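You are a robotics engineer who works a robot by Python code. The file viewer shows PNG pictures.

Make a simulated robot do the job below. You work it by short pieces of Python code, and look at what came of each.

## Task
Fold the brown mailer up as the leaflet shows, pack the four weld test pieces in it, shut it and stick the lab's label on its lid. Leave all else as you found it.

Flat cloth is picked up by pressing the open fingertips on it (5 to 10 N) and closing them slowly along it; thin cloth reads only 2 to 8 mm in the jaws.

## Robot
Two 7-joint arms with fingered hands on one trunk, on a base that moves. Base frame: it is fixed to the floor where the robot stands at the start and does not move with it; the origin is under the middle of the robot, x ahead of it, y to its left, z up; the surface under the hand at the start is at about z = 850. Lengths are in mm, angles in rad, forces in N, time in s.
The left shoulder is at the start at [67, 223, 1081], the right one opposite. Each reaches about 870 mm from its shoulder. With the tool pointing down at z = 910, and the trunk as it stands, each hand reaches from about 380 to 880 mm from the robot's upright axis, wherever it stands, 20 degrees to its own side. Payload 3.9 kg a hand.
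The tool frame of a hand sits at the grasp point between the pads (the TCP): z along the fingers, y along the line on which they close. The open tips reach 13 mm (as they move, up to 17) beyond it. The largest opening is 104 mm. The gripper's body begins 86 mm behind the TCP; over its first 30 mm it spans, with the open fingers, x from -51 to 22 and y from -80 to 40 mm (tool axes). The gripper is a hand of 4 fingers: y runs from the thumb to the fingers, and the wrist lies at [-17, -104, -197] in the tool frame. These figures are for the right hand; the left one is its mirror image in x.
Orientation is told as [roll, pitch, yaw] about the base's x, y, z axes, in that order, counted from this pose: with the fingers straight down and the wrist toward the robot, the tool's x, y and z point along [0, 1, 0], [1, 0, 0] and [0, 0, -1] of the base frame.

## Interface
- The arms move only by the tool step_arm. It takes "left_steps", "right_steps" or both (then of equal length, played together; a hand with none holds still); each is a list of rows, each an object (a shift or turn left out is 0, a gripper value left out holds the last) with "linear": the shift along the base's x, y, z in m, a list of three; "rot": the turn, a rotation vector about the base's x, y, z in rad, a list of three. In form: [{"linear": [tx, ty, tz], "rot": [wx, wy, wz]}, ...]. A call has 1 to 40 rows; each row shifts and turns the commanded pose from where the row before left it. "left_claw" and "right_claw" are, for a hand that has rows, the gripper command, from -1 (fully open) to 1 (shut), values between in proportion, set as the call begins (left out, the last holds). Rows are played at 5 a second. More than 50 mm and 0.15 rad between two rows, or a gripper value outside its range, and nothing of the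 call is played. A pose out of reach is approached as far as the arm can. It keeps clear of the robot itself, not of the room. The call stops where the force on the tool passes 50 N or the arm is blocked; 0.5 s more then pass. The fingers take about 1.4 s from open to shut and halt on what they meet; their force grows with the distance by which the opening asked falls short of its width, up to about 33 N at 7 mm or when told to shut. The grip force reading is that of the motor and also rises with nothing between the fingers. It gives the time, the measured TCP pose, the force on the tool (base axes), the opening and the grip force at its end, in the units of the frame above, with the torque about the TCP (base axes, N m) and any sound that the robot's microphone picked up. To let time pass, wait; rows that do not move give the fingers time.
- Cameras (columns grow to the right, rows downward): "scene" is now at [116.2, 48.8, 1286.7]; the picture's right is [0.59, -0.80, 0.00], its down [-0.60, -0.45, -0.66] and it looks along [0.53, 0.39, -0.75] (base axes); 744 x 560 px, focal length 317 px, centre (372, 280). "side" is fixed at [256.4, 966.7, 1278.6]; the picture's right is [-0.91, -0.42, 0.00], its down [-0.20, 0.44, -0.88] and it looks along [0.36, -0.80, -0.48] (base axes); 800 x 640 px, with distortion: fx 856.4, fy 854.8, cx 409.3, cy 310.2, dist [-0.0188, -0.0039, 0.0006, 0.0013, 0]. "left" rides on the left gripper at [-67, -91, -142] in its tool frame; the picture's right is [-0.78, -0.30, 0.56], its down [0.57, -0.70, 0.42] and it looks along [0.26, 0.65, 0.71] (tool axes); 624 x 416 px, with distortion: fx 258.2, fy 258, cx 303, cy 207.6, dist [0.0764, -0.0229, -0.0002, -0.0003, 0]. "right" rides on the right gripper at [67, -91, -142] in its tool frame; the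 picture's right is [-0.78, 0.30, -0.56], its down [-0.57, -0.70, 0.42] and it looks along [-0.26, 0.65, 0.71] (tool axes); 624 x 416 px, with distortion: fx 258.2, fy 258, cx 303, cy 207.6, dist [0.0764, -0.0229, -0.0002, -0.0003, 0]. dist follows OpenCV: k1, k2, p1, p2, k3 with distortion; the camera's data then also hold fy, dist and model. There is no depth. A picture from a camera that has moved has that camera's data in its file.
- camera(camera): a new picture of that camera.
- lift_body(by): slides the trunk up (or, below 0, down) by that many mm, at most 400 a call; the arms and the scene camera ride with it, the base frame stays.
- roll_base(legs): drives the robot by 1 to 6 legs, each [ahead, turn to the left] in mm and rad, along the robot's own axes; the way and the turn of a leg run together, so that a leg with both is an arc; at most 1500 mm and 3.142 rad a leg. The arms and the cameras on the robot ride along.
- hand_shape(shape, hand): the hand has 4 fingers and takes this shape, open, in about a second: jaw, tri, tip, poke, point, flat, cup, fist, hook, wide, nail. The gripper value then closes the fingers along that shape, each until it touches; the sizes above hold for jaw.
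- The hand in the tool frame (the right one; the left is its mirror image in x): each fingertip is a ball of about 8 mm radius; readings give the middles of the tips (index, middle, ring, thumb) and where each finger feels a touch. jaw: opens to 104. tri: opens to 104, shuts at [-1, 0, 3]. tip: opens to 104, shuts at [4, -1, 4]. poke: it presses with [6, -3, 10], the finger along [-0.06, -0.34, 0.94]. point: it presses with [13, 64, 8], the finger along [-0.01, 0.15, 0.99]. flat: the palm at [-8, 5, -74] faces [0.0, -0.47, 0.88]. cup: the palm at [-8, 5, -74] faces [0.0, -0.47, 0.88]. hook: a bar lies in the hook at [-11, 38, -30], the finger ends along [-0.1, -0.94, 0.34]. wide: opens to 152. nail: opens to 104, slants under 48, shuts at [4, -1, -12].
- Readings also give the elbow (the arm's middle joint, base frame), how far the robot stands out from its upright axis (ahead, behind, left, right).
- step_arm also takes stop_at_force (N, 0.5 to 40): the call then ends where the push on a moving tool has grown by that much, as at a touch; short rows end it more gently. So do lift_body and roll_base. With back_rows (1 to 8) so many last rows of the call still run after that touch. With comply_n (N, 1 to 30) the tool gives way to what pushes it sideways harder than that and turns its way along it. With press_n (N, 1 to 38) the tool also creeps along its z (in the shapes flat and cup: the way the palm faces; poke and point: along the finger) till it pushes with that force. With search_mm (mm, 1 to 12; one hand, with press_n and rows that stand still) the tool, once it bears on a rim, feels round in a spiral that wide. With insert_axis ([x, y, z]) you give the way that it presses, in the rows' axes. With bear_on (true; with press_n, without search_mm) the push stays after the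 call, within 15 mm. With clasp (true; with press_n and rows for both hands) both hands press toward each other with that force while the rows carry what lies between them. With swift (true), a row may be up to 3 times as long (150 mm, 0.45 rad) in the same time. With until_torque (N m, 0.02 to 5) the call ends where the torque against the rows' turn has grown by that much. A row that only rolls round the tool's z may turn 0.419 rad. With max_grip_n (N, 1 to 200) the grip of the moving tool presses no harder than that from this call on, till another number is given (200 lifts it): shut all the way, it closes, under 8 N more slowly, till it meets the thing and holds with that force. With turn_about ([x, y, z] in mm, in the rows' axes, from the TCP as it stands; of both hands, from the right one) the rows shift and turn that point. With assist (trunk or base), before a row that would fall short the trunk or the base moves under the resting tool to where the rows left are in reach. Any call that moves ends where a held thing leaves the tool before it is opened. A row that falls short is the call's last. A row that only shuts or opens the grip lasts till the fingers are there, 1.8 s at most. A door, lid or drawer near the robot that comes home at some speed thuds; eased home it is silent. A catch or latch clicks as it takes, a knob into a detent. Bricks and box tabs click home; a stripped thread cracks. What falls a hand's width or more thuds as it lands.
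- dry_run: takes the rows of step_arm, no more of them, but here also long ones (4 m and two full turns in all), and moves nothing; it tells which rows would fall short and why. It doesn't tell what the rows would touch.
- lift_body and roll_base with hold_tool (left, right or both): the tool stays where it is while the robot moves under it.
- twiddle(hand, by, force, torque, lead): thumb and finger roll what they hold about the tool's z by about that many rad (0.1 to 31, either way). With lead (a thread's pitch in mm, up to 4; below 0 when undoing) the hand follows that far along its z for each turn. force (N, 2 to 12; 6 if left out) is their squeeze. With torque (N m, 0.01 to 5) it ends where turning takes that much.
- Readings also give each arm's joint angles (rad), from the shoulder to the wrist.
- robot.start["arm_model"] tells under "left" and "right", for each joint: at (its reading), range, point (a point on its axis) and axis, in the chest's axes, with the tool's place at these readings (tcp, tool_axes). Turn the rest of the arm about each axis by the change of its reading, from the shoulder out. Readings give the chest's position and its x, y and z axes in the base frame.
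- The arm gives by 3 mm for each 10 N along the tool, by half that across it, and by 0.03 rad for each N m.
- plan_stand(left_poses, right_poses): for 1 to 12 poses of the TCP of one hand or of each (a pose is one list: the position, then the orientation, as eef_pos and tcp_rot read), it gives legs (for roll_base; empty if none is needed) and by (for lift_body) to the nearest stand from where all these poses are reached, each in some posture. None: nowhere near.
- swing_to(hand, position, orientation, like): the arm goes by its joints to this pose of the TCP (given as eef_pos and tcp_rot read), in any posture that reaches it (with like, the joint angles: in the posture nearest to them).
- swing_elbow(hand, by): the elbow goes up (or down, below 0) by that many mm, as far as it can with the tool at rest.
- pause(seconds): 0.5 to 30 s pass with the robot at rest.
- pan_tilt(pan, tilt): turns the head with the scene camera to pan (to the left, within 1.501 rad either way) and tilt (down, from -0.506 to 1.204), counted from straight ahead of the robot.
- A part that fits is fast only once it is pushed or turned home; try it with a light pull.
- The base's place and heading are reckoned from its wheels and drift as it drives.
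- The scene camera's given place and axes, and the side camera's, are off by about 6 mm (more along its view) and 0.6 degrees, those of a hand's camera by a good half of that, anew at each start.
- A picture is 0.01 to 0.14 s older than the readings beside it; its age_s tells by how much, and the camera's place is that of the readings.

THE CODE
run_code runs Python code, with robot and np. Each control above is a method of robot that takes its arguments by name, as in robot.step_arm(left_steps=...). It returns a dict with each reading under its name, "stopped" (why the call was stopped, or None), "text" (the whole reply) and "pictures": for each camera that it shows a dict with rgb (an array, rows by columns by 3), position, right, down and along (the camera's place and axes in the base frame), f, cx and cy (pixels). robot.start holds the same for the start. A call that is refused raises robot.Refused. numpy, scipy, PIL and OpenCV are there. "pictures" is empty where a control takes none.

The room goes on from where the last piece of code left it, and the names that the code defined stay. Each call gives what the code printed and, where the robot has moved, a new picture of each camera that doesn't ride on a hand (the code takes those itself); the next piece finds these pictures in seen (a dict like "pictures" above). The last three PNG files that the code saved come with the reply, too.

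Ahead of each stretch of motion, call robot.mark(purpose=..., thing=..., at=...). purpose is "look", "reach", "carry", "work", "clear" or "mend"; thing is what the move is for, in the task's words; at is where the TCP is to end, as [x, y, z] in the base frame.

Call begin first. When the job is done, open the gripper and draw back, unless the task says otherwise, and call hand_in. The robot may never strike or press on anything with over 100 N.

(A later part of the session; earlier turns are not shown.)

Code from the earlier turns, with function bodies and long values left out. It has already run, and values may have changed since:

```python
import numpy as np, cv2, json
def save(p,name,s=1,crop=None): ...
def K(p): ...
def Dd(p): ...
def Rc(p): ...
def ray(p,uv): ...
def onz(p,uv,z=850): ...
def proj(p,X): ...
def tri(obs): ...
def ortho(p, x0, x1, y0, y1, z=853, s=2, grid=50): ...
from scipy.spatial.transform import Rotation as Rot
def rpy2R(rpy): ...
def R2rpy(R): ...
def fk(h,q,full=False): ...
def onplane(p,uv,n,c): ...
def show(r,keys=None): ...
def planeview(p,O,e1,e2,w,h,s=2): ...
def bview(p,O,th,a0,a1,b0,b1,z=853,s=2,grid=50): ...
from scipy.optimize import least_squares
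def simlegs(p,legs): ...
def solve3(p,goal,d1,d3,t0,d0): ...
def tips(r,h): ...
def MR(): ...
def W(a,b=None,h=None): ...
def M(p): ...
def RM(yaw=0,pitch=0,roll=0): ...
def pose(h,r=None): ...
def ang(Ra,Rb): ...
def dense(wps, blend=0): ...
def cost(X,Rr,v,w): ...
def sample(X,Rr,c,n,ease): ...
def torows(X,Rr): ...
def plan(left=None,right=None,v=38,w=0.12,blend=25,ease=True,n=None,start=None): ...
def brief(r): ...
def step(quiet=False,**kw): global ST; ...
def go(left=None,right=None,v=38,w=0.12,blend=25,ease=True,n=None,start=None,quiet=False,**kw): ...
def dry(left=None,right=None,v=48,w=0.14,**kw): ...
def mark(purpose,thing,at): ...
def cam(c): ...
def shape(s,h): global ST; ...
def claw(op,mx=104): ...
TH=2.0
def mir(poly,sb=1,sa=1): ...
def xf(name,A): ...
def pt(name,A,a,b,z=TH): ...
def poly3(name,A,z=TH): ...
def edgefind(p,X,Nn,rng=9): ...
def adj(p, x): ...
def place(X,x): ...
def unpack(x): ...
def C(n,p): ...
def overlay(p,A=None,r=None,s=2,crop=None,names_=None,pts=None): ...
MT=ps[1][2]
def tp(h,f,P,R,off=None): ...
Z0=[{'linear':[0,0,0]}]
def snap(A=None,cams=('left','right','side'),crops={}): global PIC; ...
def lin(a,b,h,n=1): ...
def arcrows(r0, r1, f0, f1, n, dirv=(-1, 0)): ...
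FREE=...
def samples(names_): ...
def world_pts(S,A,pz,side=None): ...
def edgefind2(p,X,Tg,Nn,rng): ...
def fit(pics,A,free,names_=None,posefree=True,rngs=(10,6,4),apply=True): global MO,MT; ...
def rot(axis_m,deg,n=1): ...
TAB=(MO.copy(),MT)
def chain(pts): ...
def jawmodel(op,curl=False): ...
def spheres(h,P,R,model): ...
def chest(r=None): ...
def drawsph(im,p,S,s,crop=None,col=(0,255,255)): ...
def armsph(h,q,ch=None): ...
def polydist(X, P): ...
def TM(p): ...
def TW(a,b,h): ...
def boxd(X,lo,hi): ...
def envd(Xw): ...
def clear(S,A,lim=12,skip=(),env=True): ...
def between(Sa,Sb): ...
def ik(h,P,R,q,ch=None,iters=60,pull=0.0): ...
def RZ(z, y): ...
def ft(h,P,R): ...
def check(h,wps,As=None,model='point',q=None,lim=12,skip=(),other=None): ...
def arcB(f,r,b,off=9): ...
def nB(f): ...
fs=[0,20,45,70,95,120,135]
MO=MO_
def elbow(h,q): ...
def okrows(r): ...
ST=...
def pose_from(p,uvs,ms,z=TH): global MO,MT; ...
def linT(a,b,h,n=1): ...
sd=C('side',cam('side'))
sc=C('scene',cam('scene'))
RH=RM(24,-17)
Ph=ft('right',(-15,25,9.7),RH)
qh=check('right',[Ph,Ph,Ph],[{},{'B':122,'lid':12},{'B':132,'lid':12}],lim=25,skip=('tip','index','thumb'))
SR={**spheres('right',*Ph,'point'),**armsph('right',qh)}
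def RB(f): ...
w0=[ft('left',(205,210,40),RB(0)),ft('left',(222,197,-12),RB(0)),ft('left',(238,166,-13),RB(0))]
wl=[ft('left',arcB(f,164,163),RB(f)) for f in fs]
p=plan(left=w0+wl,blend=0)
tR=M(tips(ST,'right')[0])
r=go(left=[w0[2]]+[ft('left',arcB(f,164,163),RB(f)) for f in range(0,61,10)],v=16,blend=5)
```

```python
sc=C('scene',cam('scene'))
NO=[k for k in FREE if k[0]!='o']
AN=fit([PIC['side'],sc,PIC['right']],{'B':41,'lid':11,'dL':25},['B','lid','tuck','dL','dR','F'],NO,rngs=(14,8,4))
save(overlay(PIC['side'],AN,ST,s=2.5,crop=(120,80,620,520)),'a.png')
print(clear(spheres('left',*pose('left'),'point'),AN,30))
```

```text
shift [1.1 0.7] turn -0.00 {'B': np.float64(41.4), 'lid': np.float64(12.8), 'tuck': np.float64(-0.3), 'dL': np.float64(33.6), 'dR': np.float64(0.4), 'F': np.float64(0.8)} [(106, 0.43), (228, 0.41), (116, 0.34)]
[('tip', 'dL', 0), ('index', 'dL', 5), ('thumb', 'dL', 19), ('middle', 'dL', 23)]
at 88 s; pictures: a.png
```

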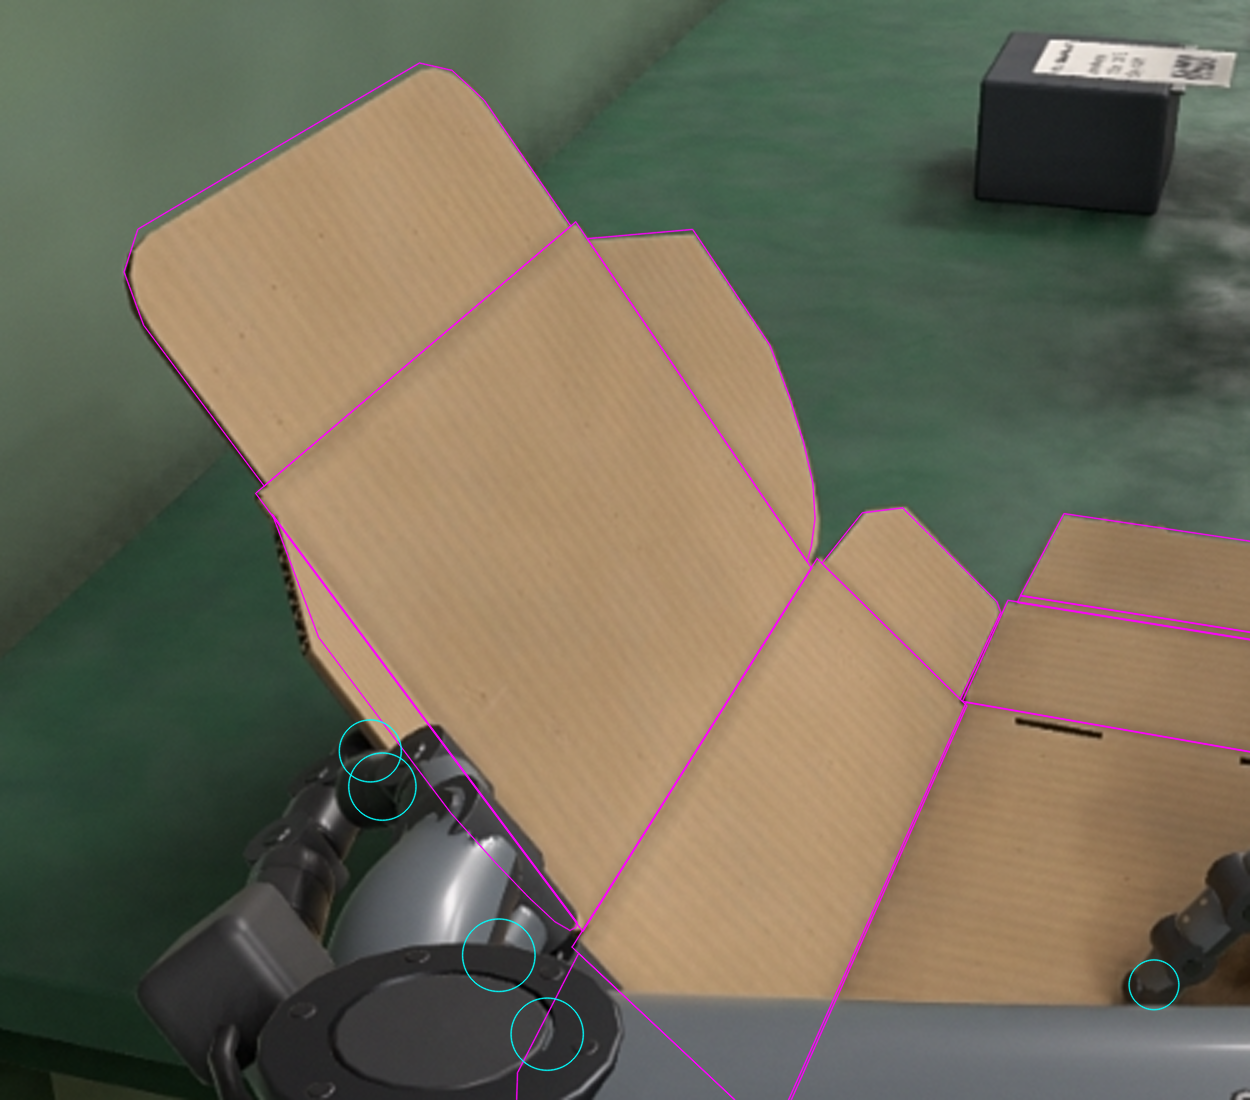

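```python
def contact(name,A,a,b,outer=True,r=7.7): return pt(name,A,a,b,-r if outer else TH+r)
def RB2(f): return RZ(np.array([0.15,-1,0])+0.5*nB(f),(np.cos(np.radians(52)),0,-np.sin(np.radians(52))))
As=[{'B':B,'lid':13,'dL':d} for B,d in((50,27),(60,24),(70,22),(80,22),(90,22),(100,22),(110,22),(120,22),(128,22))]
bs=[163,152,146,144,144,144,144,144,144]
wl=[ft('left',contact('dL',A,250,b),RB2(A['B']+13)) for A,b in zip(As,bs)]
print([contact('dL',A,250,b).round(0).tolist() for A,b in zip(As,bs)])
SR={**spheres('right',*pose('right'),'point'),**armsph('right',ST['right_joint angles'])}
check('left',wl,As,other=SR);print(clear(SR,As[-1],25),clear(SR,As[-2],25))
```

```text
[[156.0, 161.0, 153.0], [135.0, 152.0, 162.0], [110.0, 147.0, 170.0], [81.0, 145.0, 173.0], [51.0, 145.0, 171.0], [22.0, 145.0, 164.0], [-6.0, 145.0, 152.0], [-31.0, 145.0, 136.0], [-48.0, 145.0, 119.0]]
0 ikerr 12 [0.96, 0.74, 0.23, 0.4, 1.56, -1.98, 0.75] [('tip', 'dL', 1), ('index', 'dL', 7)] (213, 'upper', 'wrist')
1 ikerr 1 [0.78, 0.77, 0.14, 0.77, 1.74, -1.94, 0.91] [('tip', 'dL', 1), ('thumb', 'dL', 4), ('index', 'dL', 6)] (201, 'upper', 'cam')
2 ikerr 0 [0.61, 0.79, 0.18, 1.08, 1.78, -1.92, 1.04] [('tip', 'dL', 1), ('thumb', 'dL', 3), ('index', 'dL', 6), ('middle', 'dL', 7)] (199, 'upper', 'cam')
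3 ikerr 0 [0.46, 0.82, 0.22, 1.33, 1.8, -1.9, 1.12] [('tip', 'dL', 1), ('middle', 'dL', 5), ('index', 'dL', 6), ('thumb', 'dL', 7)] (201, 'tip', 'index')
4 ikerr 0 [0.32, 0.84, 0.27, 1.54, 1.8, -1.86, 1.17] [('tip', 'dL', 1), ('middle', 'dL', 4), ('index', 'dL', 6), ('thumb', 'dL', 11)] (185, 'tip', 'index')
5 ikerr 0 [0.17, 0.85, 0.33, 1.73, 1.78, -1.82, 1.21] [('tip', 'dL', 1), ('middle', 'dL', 3), ('index', 'dL', 7)] (170, 'tip', 'index')
6 ikerr 0 [0.02, 0.84, 0.39, 1.9, 1.74, -1.77, 1.22] [('tip', 'dL', 1), ('middle', 'dL', 4), ('index', 'dL', 7)] (155, 'tip', 'index')
7 ikerr 0 [-0.13, 0.81, 0.44, 2.05, 1.68, -1.71, 1.22] [('tip', 'dL', 1), ('index', 'dL', 7), ('middle', 'dL', 8)] (141, 'tip', 'index')
8 ikerr 0 [-0.24, 0.76, 0.47, 2.16, 1.61, -1.65, 1.22] [('tip', 'dL', 1), ('index', 'dL', 7), ('middle', 'dL', 11)] (132, 'tip', 'index')
[('tip', 'base', -3), ('tip', 'table', -1), ('index', 'base', 4), ('thumb', 'base', 4), ('thumb', 'F', 4), ('index', 'table', 6), ('thumb', 'table', 6), ('middle', 'base', 14), ('middle', 'F', 16), ('middle', 'table', 16), ('ring', 'base', 18), ('ring', 'table', 20), ('ring', 'F', 22)] [('tip', 'base', -3), ('tip', 'table', -1), ('index', 'base', 4), ('thumb', 'base', 4), ('thumb', 'F', 4), ('index', 'table', 6), ('thumb', 'table', 6), ('middle', 'base', 14), ('middle', 'F', 16), ('middle', 'table', 16), ('ring', 'base', 18), ('ring', 'table', 20), ('ring', 'F', 22)]
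at 88 s; pictures: none, as the robot has not moved
```

```python
def RB2(B):
    y=np.interp(B,[45,90],[33,52]);return RZ(np.array([0.16,-1,0])+np.interp(B,[45,75],[0.4,0.5])*nB(B+13),(np.cos(np.radians(y)),0,-np.sin(np.radians(y))))
def wB(B,d=22,b=145): return ft('left',contact('dL',{'B':B,'lid':13,'dL':d},250,b),RB2(B))
wl=[wB(50,28,167),wB(60,26,157),wB(70,24,150)]+[wB(B,22,146) for B in(80,90,100,110,118)]
p=plan(left=wl,v=16,blend=5);t_=robot.dry_run(**p)['text'];print(t_[:200])
if 'every row' in t_:
    mark('work','back wall of the brown mailer',wl[-1][0])
    step(**p)
    snap(cams=('side','right','scene'))
    AN=fit([PIC['side'],PIC['scene'],PIC['right']],{'B':118,'lid':13,'dL':22},['B','lid','dL'],NO,rngs=(14,8,4),posefree=False)
    save(overlay(PIC['side'],AN,ST,s=1.6),'side.png')
```

```text
every row is in reach
left fingertips at the last pose, as now bent (base frame): [[320.0, 574.0, 988.0], [264.0, 623.0, 1043.0], [248.0, 632.0, 1036.0], [307.0, 593.0, 1023.0]]
stopped: None | t 91.7 | chest z 1235.3
left M [-75.8 146.3 179.9] ypr [  9.   49.  -62.5] F [1.7 1.4 0.2] T [0.06, -0.08, 0.06] op 0.0 g 0.1 point
    tips [[-25.7, 147.7, 140.6], [-76.9, 201.7, 195.8], [-91.2, 212.3, 188.0], [-38.2, 167.3, 175.7]] q [-0.42, 1.54, 0.3, 1.96, 2.28, -1.12, 0.96]
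right M [-64.3  -9.5 -12.6] ypr [ 24.  -19.1   0.4] F [ 3.9  1.  15.2] T [0.64, -0.69, -0.07] op 96.2 g 0.1 point
    tips [[-16.1, 25.6, 8.3], [-82.2, -29.9, 38.1], [-78.9, -48.8, 41.4], [-53.1, 14.4, 22.3]] q [0.26, 0.13, -1.23, 1.66, -0.56, -1.06, 1.13]
  * left_touch [[-12.6, 61.5, 6.3], None, None, None]
  * right_still pressing with 16
  * right_touch [[12.8, 61.3, 4.0], None, None, None]
  * left joints allow a turn about the tool's z of [2.269, -1.571]
shift [0. 0.] turn 0.00 {'B': np.float64(105.8), 'lid': np.float64(28.4), 'dL': np.float64(21.7)} [(50, 0.8), (133, 0.49), (18, 0.63)]
at 92 s; pictures: scene, side, right.png, scene.png, side.png
```

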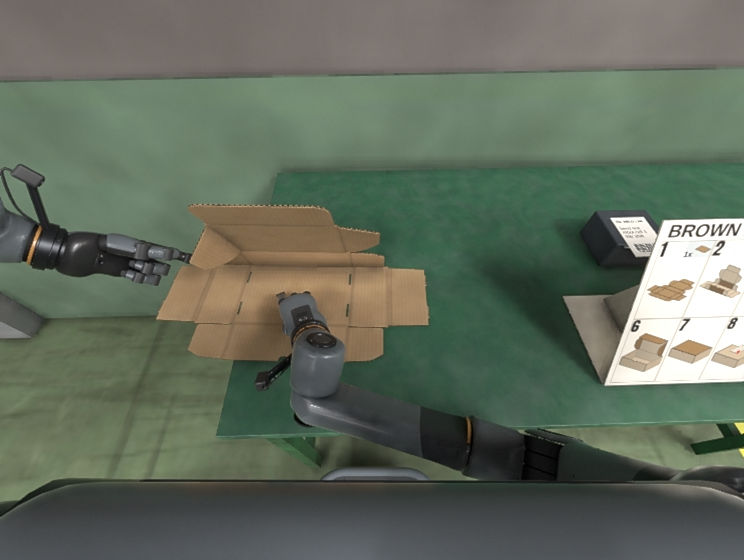

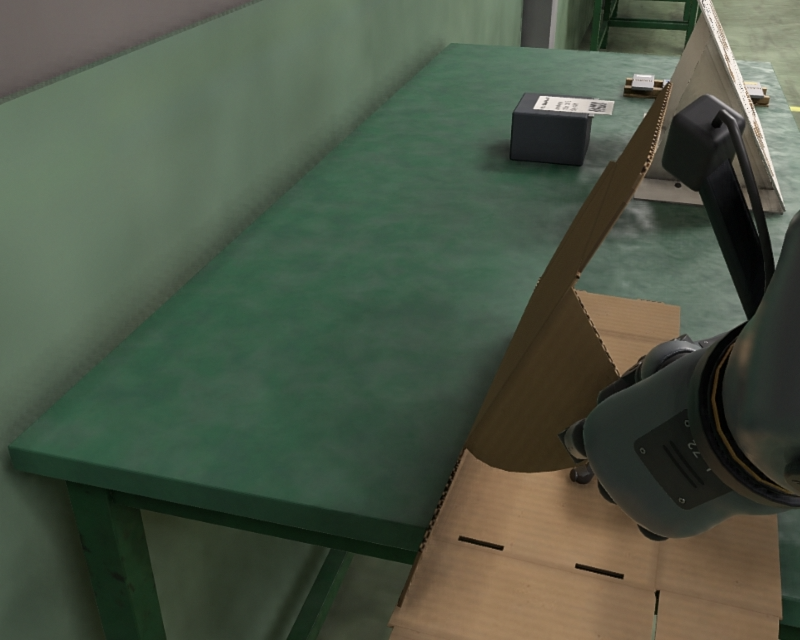

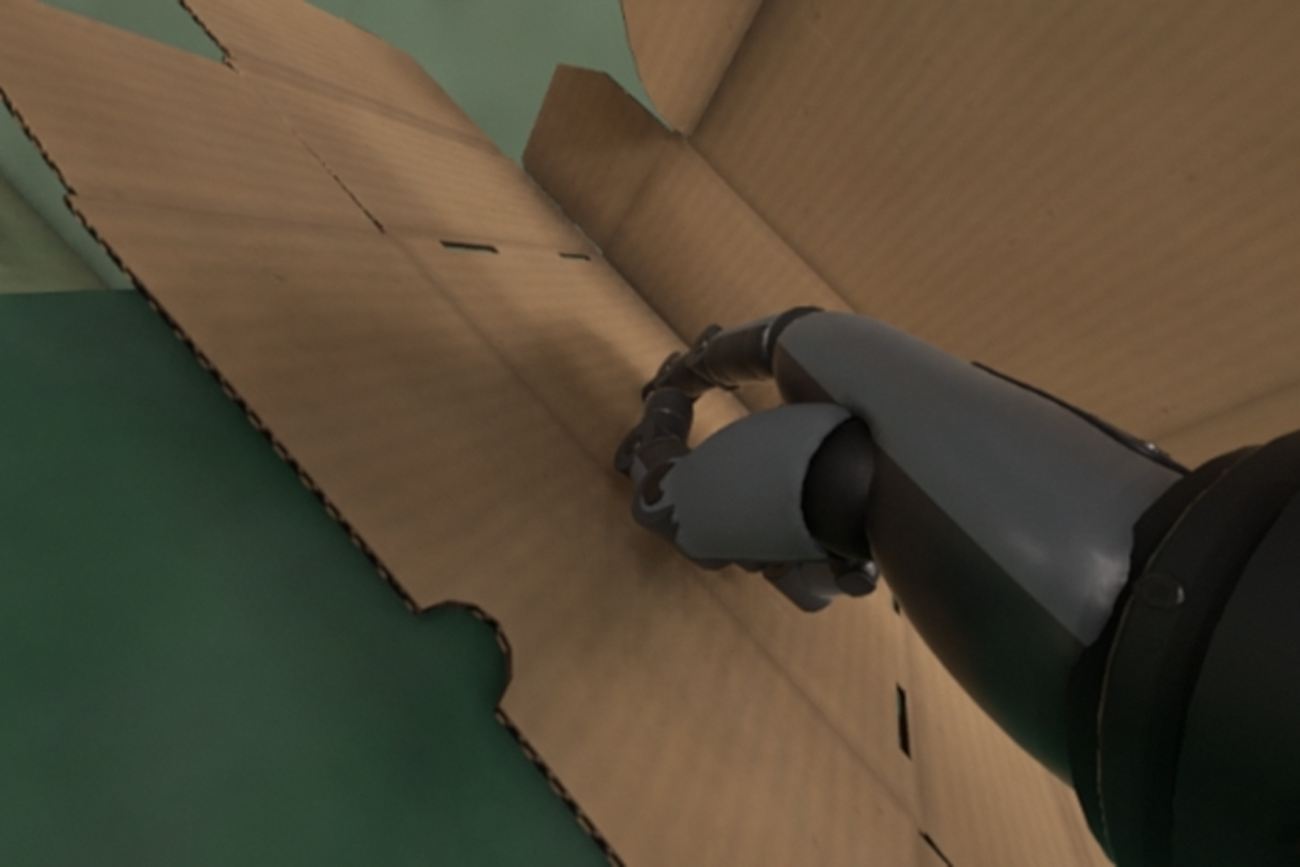

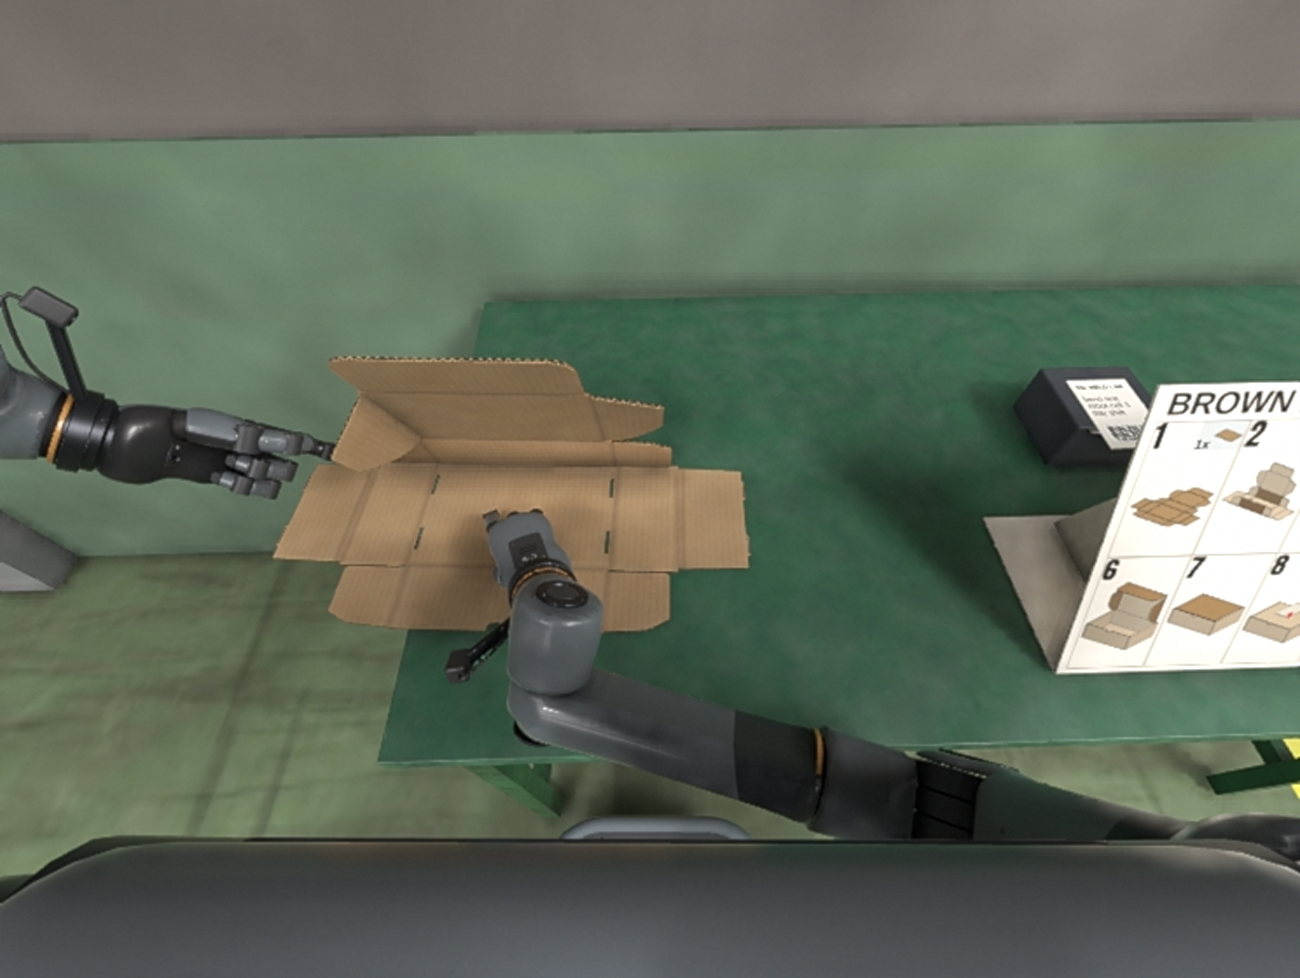

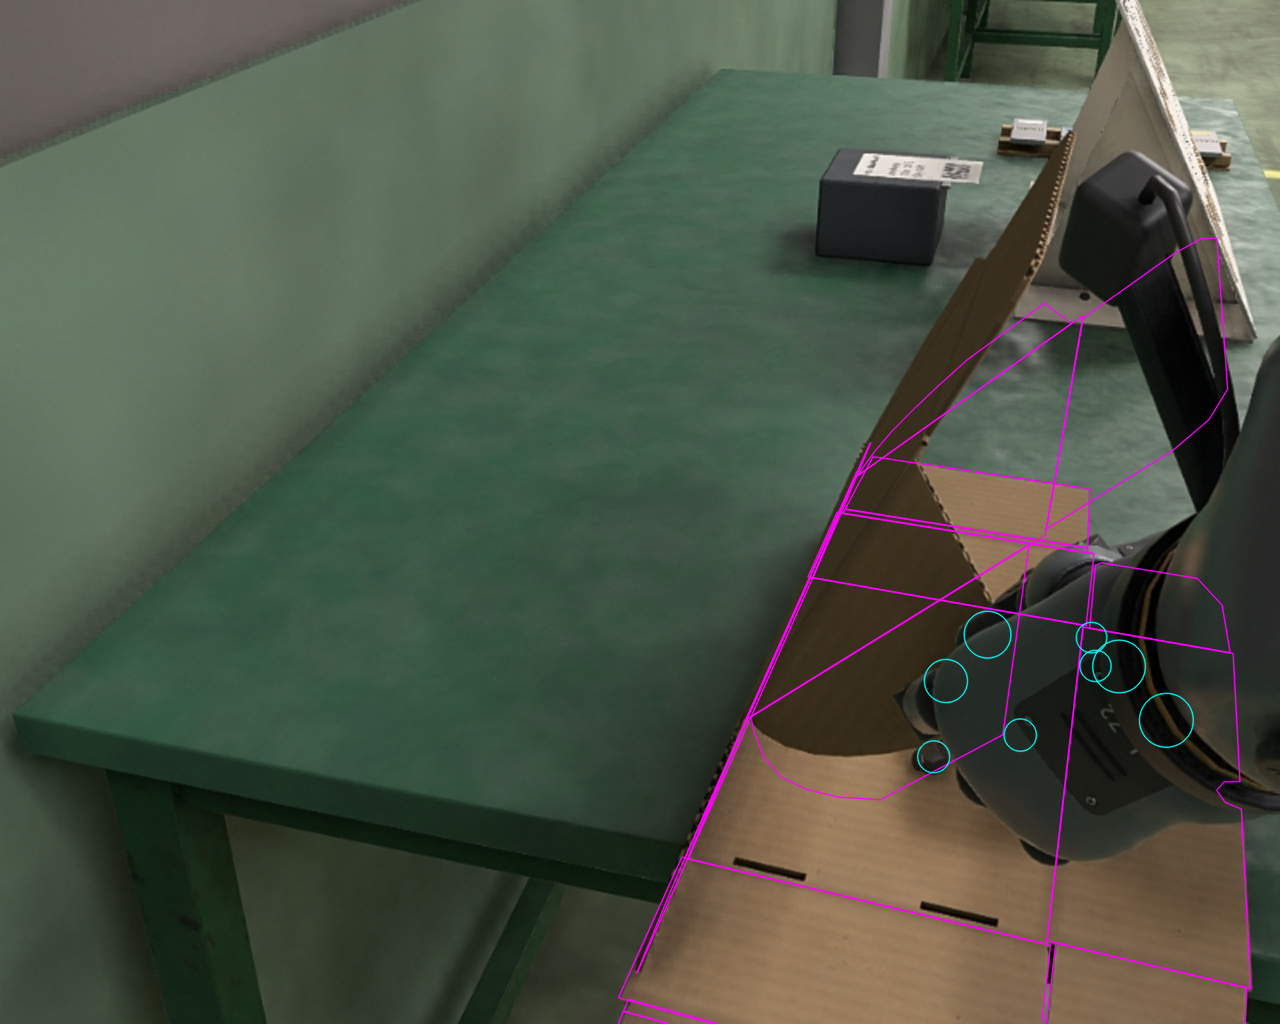

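```python
def fitpts(obs,A,free,posefree=False,apply=True):
    global MO,MT
    x0=np.r_[MO[:2],MT,[A.get(k,0) for k in free]]
    def res(x,raw=False):
        AA={**A,**dict(zip(free,x[3:]))};Rz=Rot.from_euler('z',x[2]).as_matrix()
        o=[proj(p,np.r_[x[:2],MO[2]]+Rz@pt(n,AA,a,b,TH/2))[0]-uv for p,n,a,b,uv in obs]
        if raw: return np.array(o)
        return np.r_[np.concatenate(o),(x-x0)[:3]*[1,1,200]*(0.03 if posefree else 1e3),(x-x0)[3:]*0.01]
    x=least_squares(res,x0,x_scale=np.r_[1,1,.005,np.ones(len(free))]).x
    print('shift',(np.r_[x[:2]-MO[:2],0]@MR())[:2],'turn %.2f'%np.degrees(x[2]-MT),{k:round(float(v),1) for k,v in zip(free,x[3:])},'res',res(x,True).round(1).tolist())
    if posefree and apply: MO=np.r_[x[:2],MO[2]];MT=x[2]
    return {**A,**dict(zip(free,x[3:]))}
s_=PIC['side']
AN=fitpts([(s_,'lid',305.5,111,(578,277)),(s_,'dL',298.5,111,(573,290)),(s_,'B',155,118.5,(467,450)),(s_,'dL',275,181,(620,377)),(s_,'dR',275,-181,(611,162))],{'B':105,'lid':8,'dL':50},['B','lid','dL'])
save(overlay(s_,AN,ST,s=2,crop=(350,50,800,640)),'a.png')
Xm=M(tips(ST,'left')[0]);R_,t_=xf('dL',AN);print('tip on flap',(Xm-t_)@R_)
```

```text
shift [-0. -0.] turn 0.00 {'B': 108.7, 'lid': 2.5, 'dL': 48.7} res [[-4.5, -6.1], [-5.1, -9.3], [-0.1, 8.1], [3.1, 21.7], [1.0, -5.6]]
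tip on flap [243.7 171.4   5.2]
at 92 s; pictures: a.png
```

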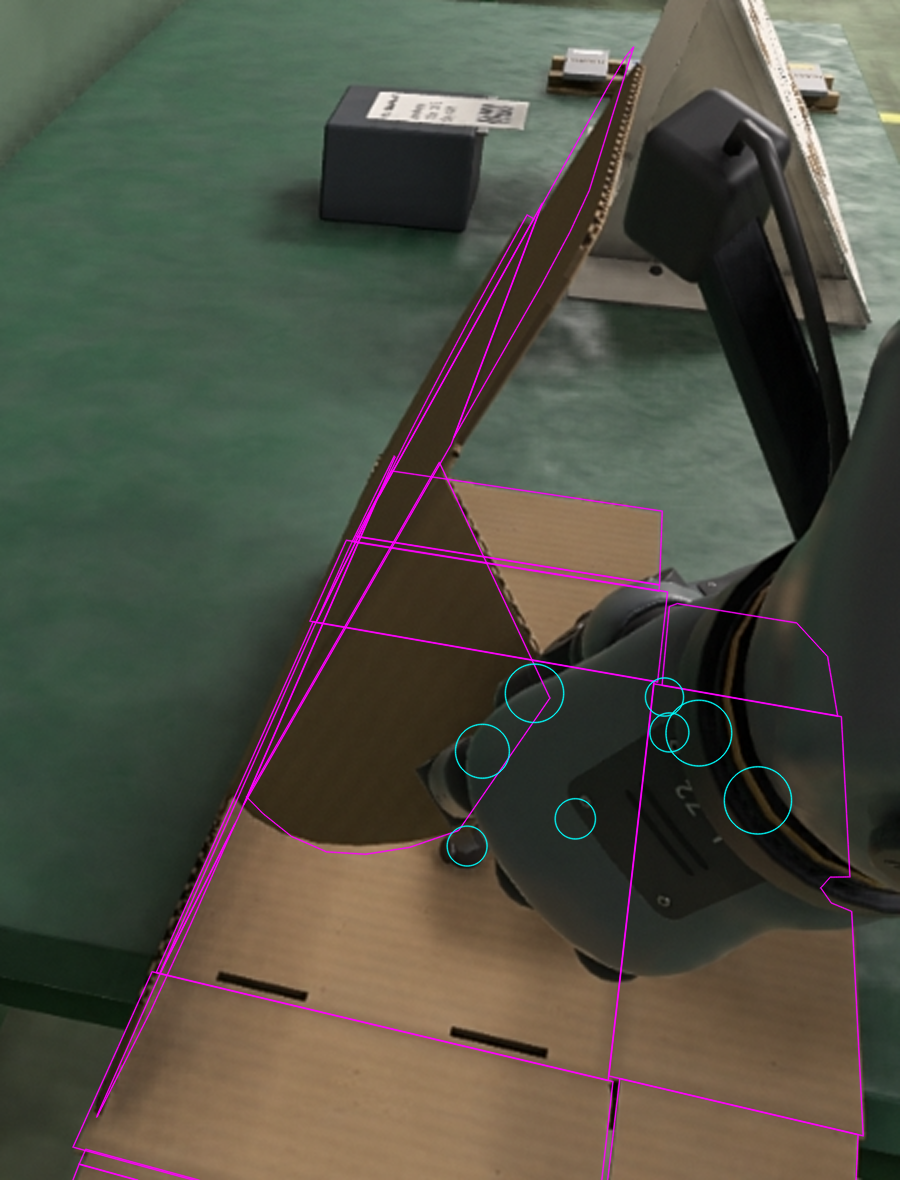

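```python
RL2=RZ((-0.38,-1,0),(np.cos(np.radians(52)),0,-np.sin(np.radians(52))))
wl=[ft('left',(30,150,165),RL2),ft('left',(85,148,168),RL2),ft('left',(122,128,165),RL2)]
check('left',wl,[{'B':92,'lid':5,'dL':45},{'B':82,'lid':1,'dL':35},{'B':80,'lid':0,'dL':35}])
mark('work','back wall of the brown mailer',wl[-1][0])
go(left=wl,v=25,blend=15)
snap(cams=('side','scene','right'))
```

```text
0 ikerr 0 [0.35, 1.35, -0.28, 1.41, 2.43, -1.55, 0.87] [('tip', 'dL', -3), ('index', 'dL', 4)] 
1 ikerr 0 [0.6, 1.19, -0.37, 1.18, 2.3, -1.64, 0.9] [('tip', 'dL', 3), ('index', 'dL', 9), ('thumb', 'dL', 10)] 
2 ikerr 0 [0.74, 1.07, -0.43, 1.04, 2.22, -1.66, 0.9] [] 
stopped: None | t 94.4 | chest z 1235.2
left M [ 80.1 145.3 204.8] ypr [-20.6  54.2 -90.1] F [ 0.5  0.2 -0.3] T [0.02, 0.0, 0.01] op 96.2 g 0.1 point
    tips [[124.3, 128.3, 162.1], [87.7, 202.4, 204.0], [73.7, 212.5, 194.9], [119.0, 158.4, 191.1]] q [0.71, 1.02, -0.32, 1.04, 2.13, -1.69, 0.93]
right M [-64.8  -9.8 -12.6] ypr [ 24.  -19.1   0.4] F [ 2.7 -0.9 15.6] T [0.63, -0.65, -0.08] op 0.0 g 0.0 point
    tips [[-16.1, 26.4, 8.8], [-82.8, -30.1, 38.1], [-79.4, -49.0, 41.4], [-53.6, 14.2, 22.3]] q [0.26, 0.13, -1.23, 1.66, -0.56, -1.06, 1.13]
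  * right_still pressing with 16
  * right_touch [[12.8, 61.3, 3.9], None, None, None]
  * left joints allow a turn about the tool's z of [1.396, -0.524]
at 94 s; pictures: scene, side, side.png, scene.png, right.png
```

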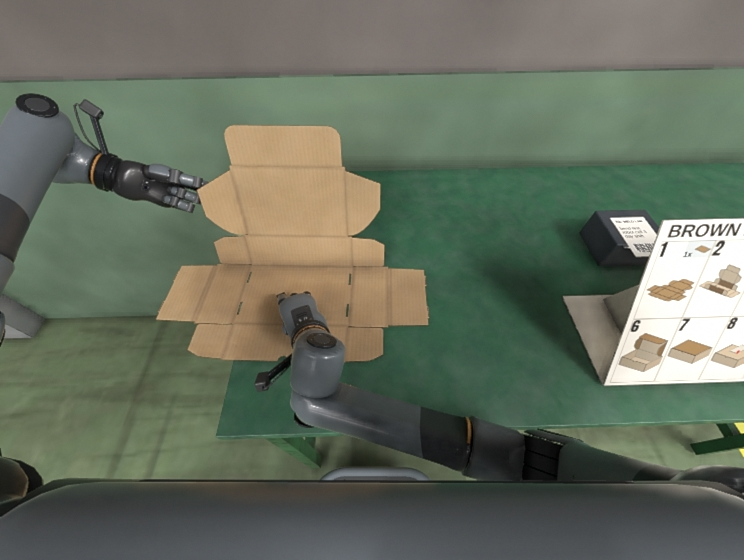

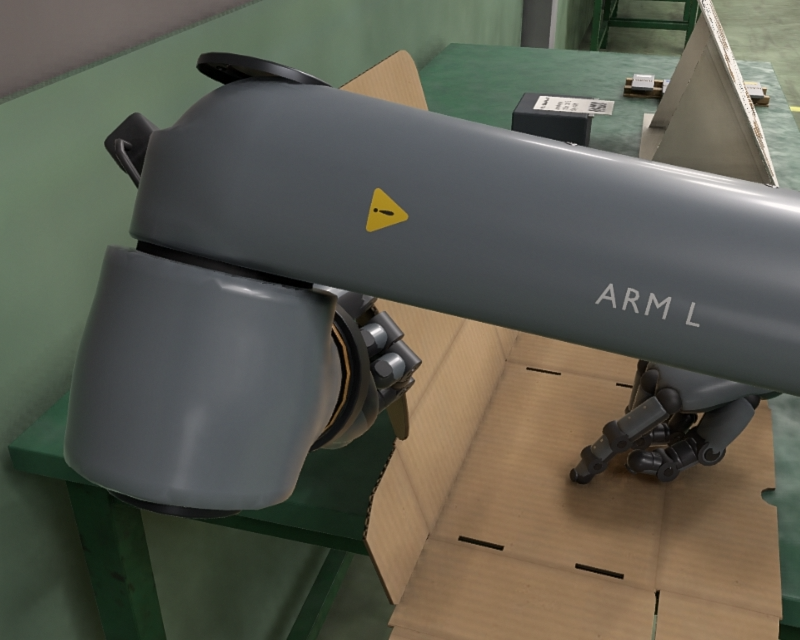

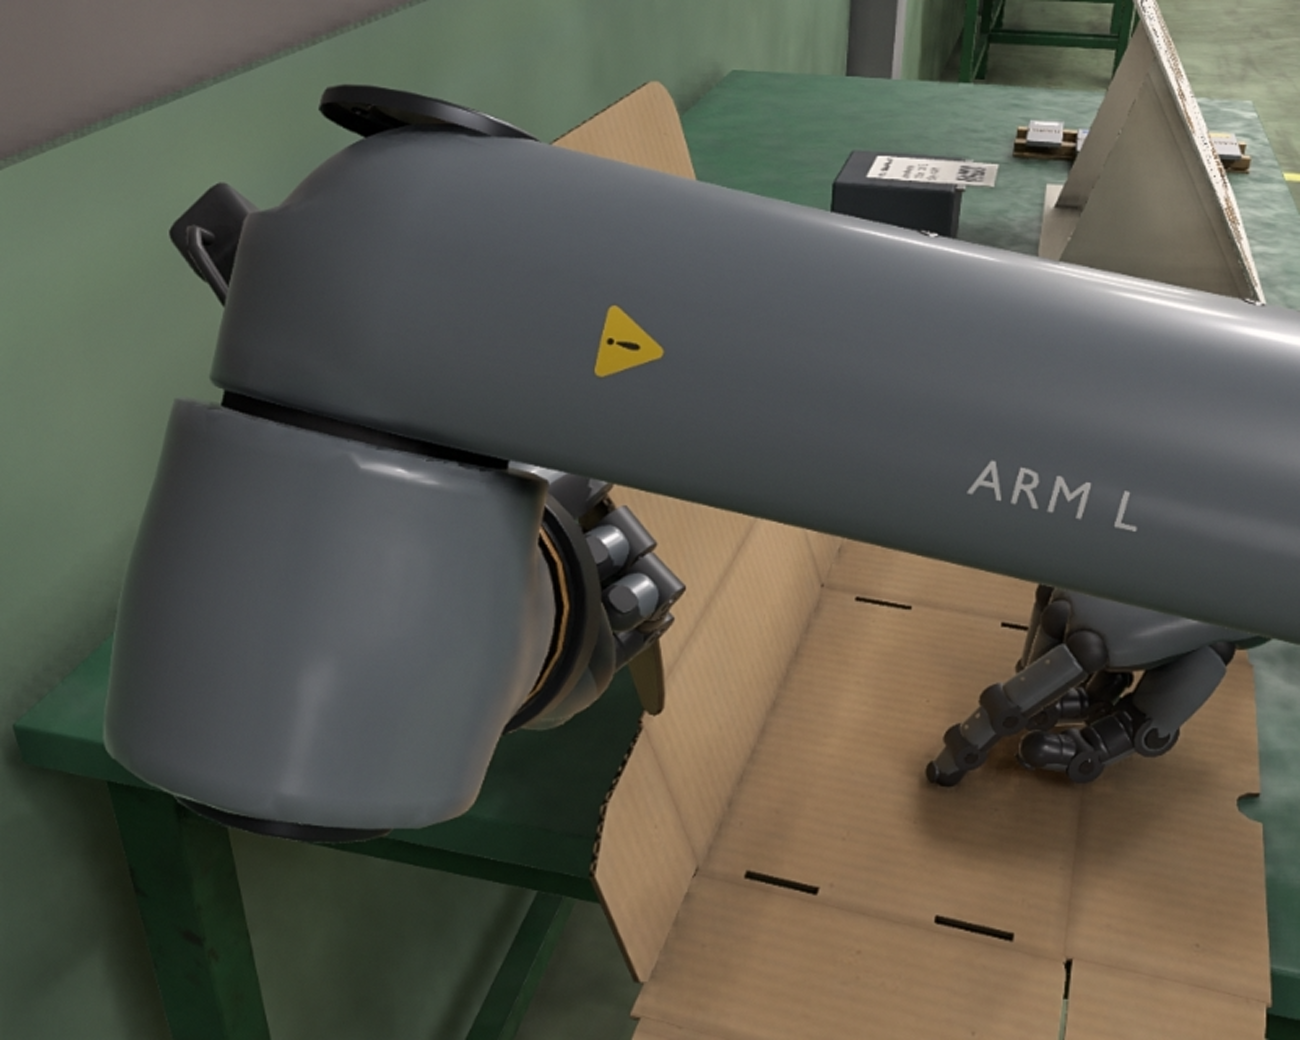

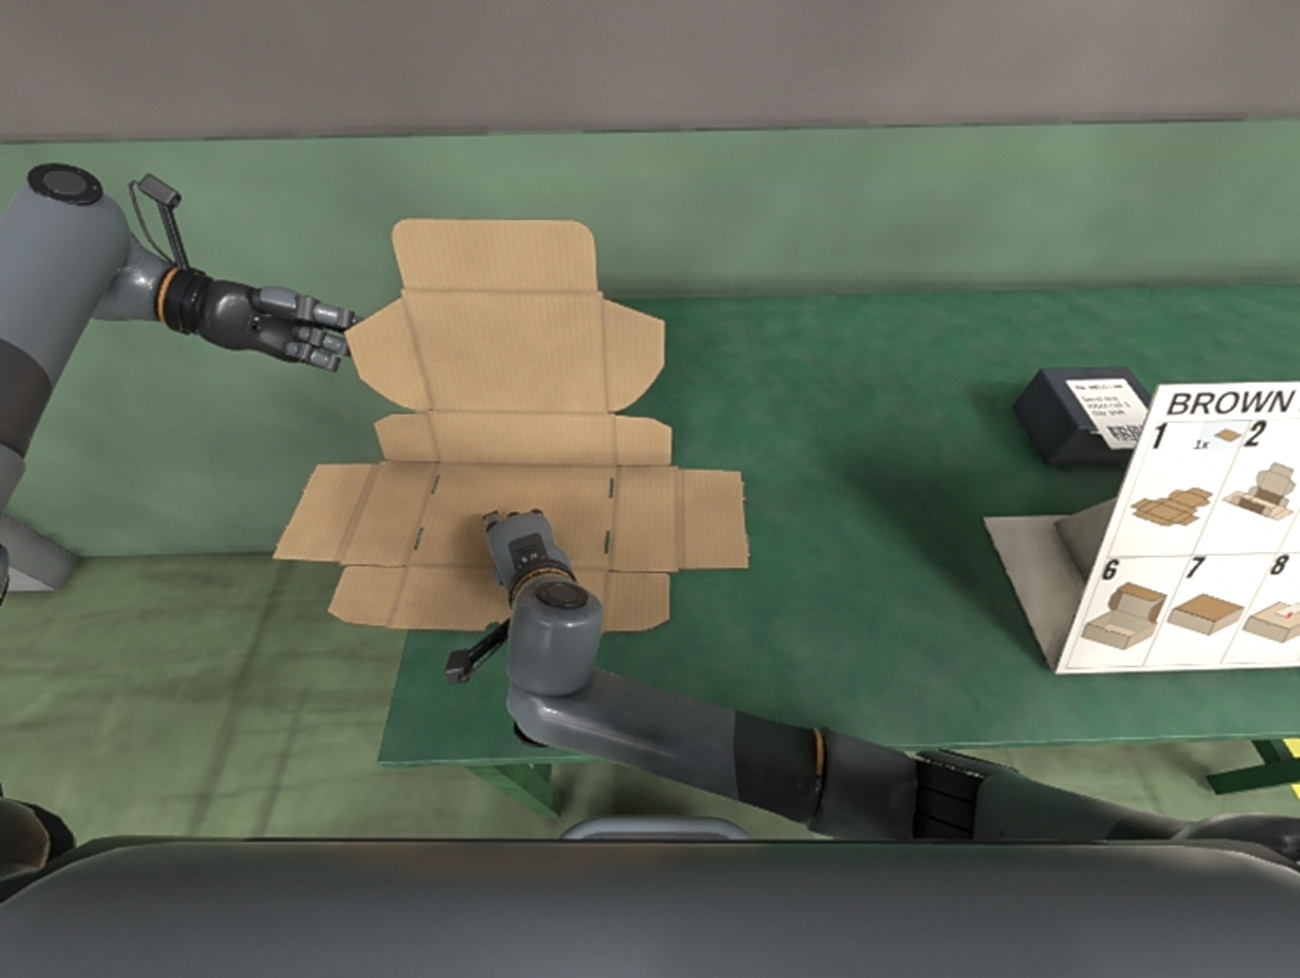

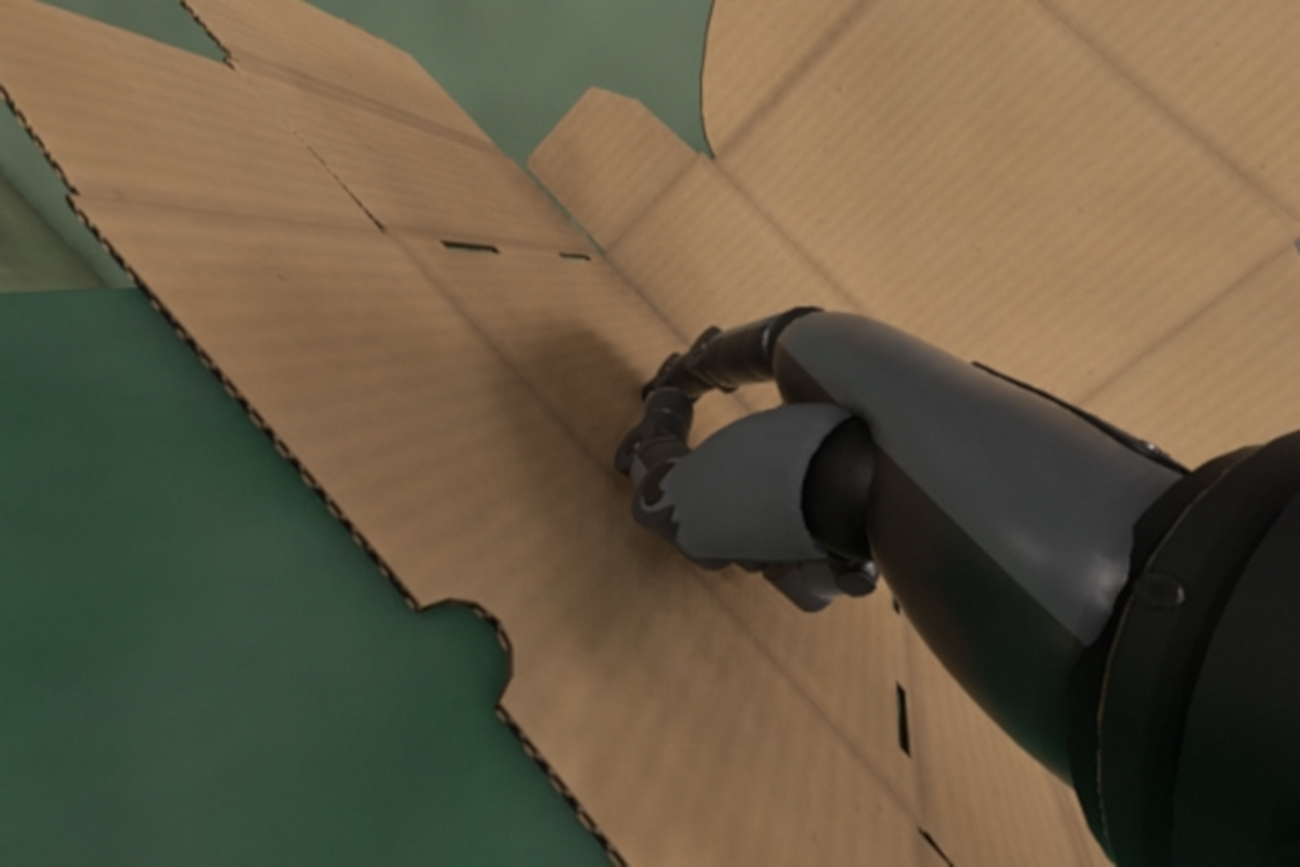

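```python
s_=PIC['side'];c_=PIC['scene']
A0=fitpts([(s_,'eBL',136.5,191.5,(365,540)),(s_,'eBL',83,191.5,(393,602)),(s_,'B',155,118.5,(395,440)),(c_,'lid',305.5,111,(230,166)),(c_,'lid',305.5,-111,(345,166)),(c_,'dL',275,181,(197,190))],{'B':75,'lid':0,'dL':25},['B','lid','dL'])
AN=fit([s_,c_,PIC['right']],A0,['B','lid','tuck','dL','dR','F'],NO,rngs=(6,4,3))
save(overlay(c_,AN,ST,s=4,crop=(140,110,450,370)),'a.png')
print(clear(spheres('left',*pose('left'),'point'),AN,30))
```

```text
shift [-0. -0.] turn -0.00 {'B': 72.6, 'lid': -1.3, 'dL': 49.8} res [[-0.6, -1.0], [-2.6, 3.6], [0.9, 2.5], [-1.3, -1.3], [-0.4, 0.1], [0.1, -0.2]]
shift [ 0.1 -0.8] turn 0.13 {'B': np.float64(71.6), 'lid': np.float64(-0.4), 'tuck': np.float64(10.6), 'dL': np.float64(45.7), 'dR': np.float64(10.9), 'F': np.float64(2.0)} [(67, 0.13), (208, 0.29), (50, 0.34)]
[('tip', 'dL', 0), ('thumb', 'dL', 5), ('index', 'dL', 7), ('tip', 'lid', 10), ('middle', 'dL', 12), ('index', 'lid', 17), ('ring', 'dL', 18)]
at 94 s; pictures: a.png
```

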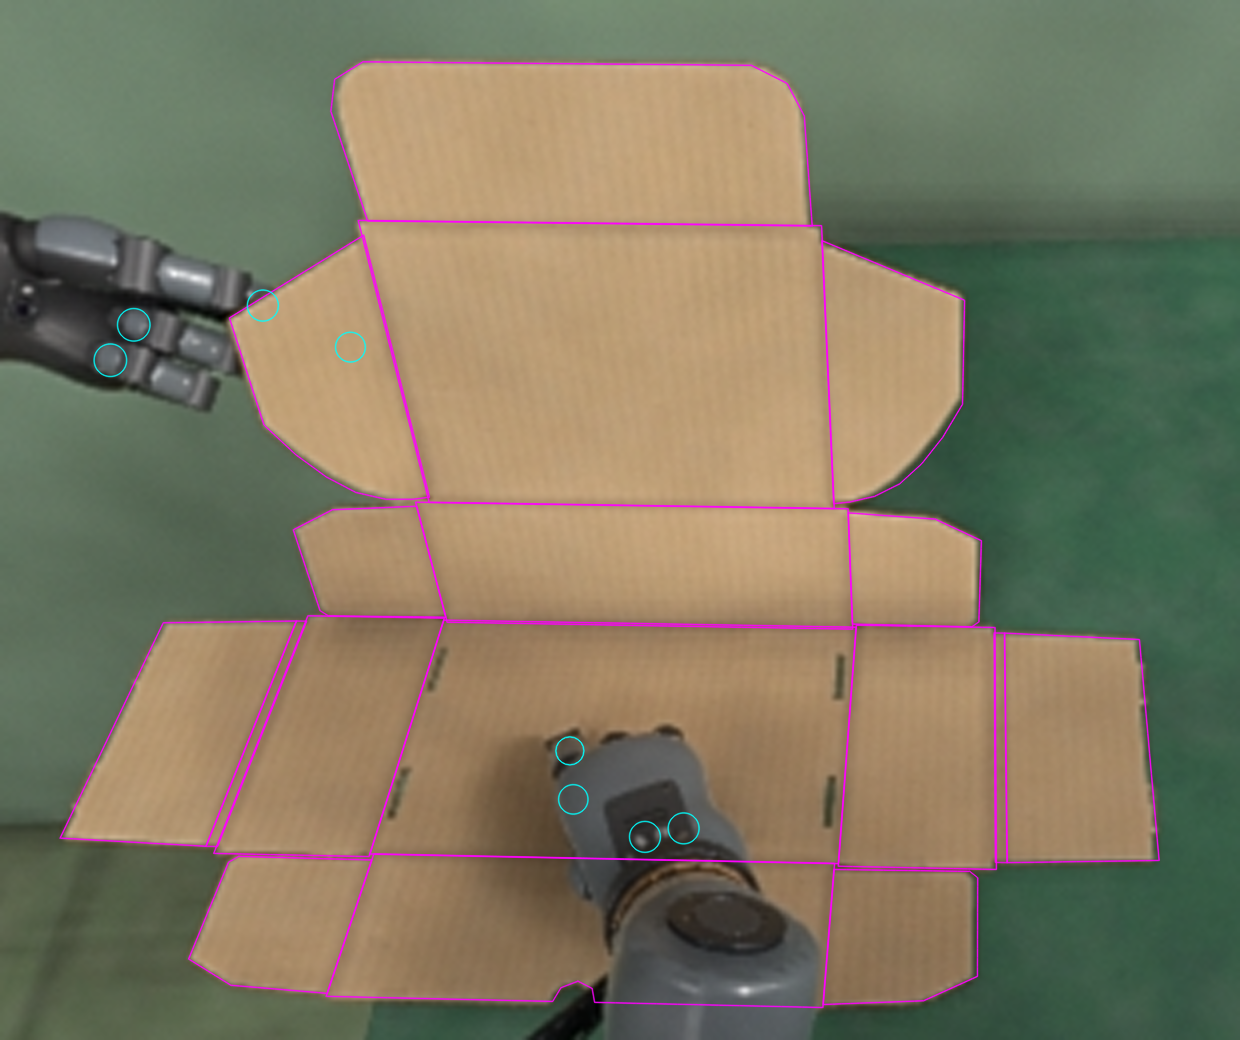

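```python
AN.update(tuck=0,dR=0,F=1.5)
def RB3(B): return RZ(np.array([0.05,-1,0])+0.42*nB(B+10),(np.cos(np.radians(52)),0,-np.sin(np.radians(52))))
def wB3(B,l): return ft('left',contact('lid',{'B':B,'lid':l},245,92),RB3(B))
Bs=[(72,1),(80,7),(90,11),(100,12),(110,12),(118,12),(123,12)]
wl=[ft('left',(147,118,155),RL2)]+[wB3(*b) for b in Bs]
check('left',wl,[{'B':70,'dL':45}]+[{'B':B,'lid':l,'dL':45} for B,l in Bs],other=SR)
p=plan(left=wl,v=18,blend=6);t_=robot.dry_run(**p)['text'];print(t_[:200])
if 'every row' in t_:
    mark('work','back wall of the brown mailer',wl[-1][0])
    step(**p)
    snap({'B':123,'lid':12,'dL':45},cams=('side','right'))
```

```text
0 ikerr 0 [0.82, 0.94, -0.36, 0.89, 2.07, -1.71, 0.88] [('tip', 'lid', 8), ('tip', 'dL', 8), ('thumb', 'dL', 9)] (220, 'tip', 'index')
1 ikerr 0 [0.7, 0.97, -0.33, 1.07, 2.14, -1.63, 0.97] [('thumb', 'dL', -9), ('middle', 'dL', -6), ('ring', 'dL', -6), ('tip', 'lid', 1), ('index', 'lid', 3), ('thumb', 'lid', 3), ('index', 'dL', 3)] (202, 'ring', 'index')
2 ikerr 0 [0.56, 1.08, -0.29, 1.32, 2.18, -1.56, 1.03] [('ring', 'dL', -6), ('middle', 'dL', -4), ('thumb', 'dL', -4), ('tip', 'lid', 1), ('thumb', 'lid', 2), ('index', 'lid', 3), ('index', 'dL', 4)] (186, 'tip', 'index')
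3 ikerr 0 [0.41, 1.21, -0.23, 1.54, 2.21, -1.47, 1.07] [('ring', 'dL', -3), ('middle', 'dL', 0), ('tip', 'lid', 1), ('thumb', 'dL', 1), ('index', 'lid', 4), ('thumb', 'lid', 4), ('index', 'dL', 4), ('thumb', 'tuck', 11)] (164, 'tip', 'index')
4 ikerr 0 [0.24, 1.32, -0.15, 1.72, 2.23, -1.36, 1.08] [('ring', 'dL', -1), ('tip', 'lid', 1), ('middle', 'dL', 3), ('index', 'lid', 4), ('thumb', 'lid', 5), ('index', 'dL', 5), ('thumb', 'dL', 5), ('thumb', 'tuck', 10)] (145, 'tip', 'index')
5 ikerr 0 [0.05, 1.42, -0.05, 1.88, 2.25, -1.24, 1.08] [('tip', 'lid', 1), ('ring', 'dL', 1), ('index', 'lid', 4), ('middle', 'dL', 5), ('index', 'dL', 6), ('thumb', 'lid', 10), ('thumb', 'dL', 10)] (126, 'tip', 'index')
6 ikerr 0 [-0.14, 1.5, 0.06, 1.99, 2.25, -1.13, 1.07] [('tip', 'lid', 1), ('ring', 'dL', 2), ('index', 'lid', 4), ('middle', 'dL', 6), ('index', 'dL', 6)] (110, 'tip', 'index')
7 ikerr 0 [-0.27, 1.53, 0.15, 2.05, 2.24, -1.06, 1.07] [('tip', 'lid', 1), ('index', 'lid', 4), ('ring', 'dL', 4), ('index', 'dL', 6), ('middle', 'dL', 7), ('middle', 'lid', 12)] (101, 'tip', 'index')
every row is in reach
left fingertips at the last pose, as now bent (base frame): [[328.0, 520.0, 989.0], [274.0, 572.0, 1043.0], [258.0, 581.0, 1036.0], [315.0, 540.0, 1023.0]]
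stopped: None | t 97.6 | chest z 1231.2
left M [-71.4  95.  178.5] ypr [  5.2  50.3 -65.2] F [0.  0.4 0.8] T [0.06, -0.06, 0.0] op 96.2 g 0.1 point
    tips [[-21.0, 94.8, 137.5], [-70.5, 150.9, 192.6], [-85.0, 162.4, 185.6], [-33.2, 114.8, 173.0]] q [-0.29, 1.58, 0.15, 2.05, 2.3, -1.03, 1.03]
right M [-63.5  -8.3 -12.2] ypr [ 23.9 -19.1   0.4] F [ 1.9  1.  15.9] T [0.64, -0.74, -0.05] op 96.1 g 0.0 point
    tips [[-14.7, 27.7, 9.2], [-81.5, -28.6, 38.5], [-78.2, -47.5, 41.8], [-52.3, 15.6, 22.7]] q [0.26, 0.13, -1.23, 1.67, -0.56, -1.07, 1.13]
  * left_touch [[-8.2, 62.6, 2.2], [16.0, 22.1, -21.4], [31.5, 23.9, -30.2], None]
  * right_still pressing with 16
  * right_touch [[13.9, 60.4, 4.0], None, None, None]
  * left joints allow a turn about the tool's z of [2.618, -1.92]
at 98 s; pictures: scene, side, side.png, right.png
```

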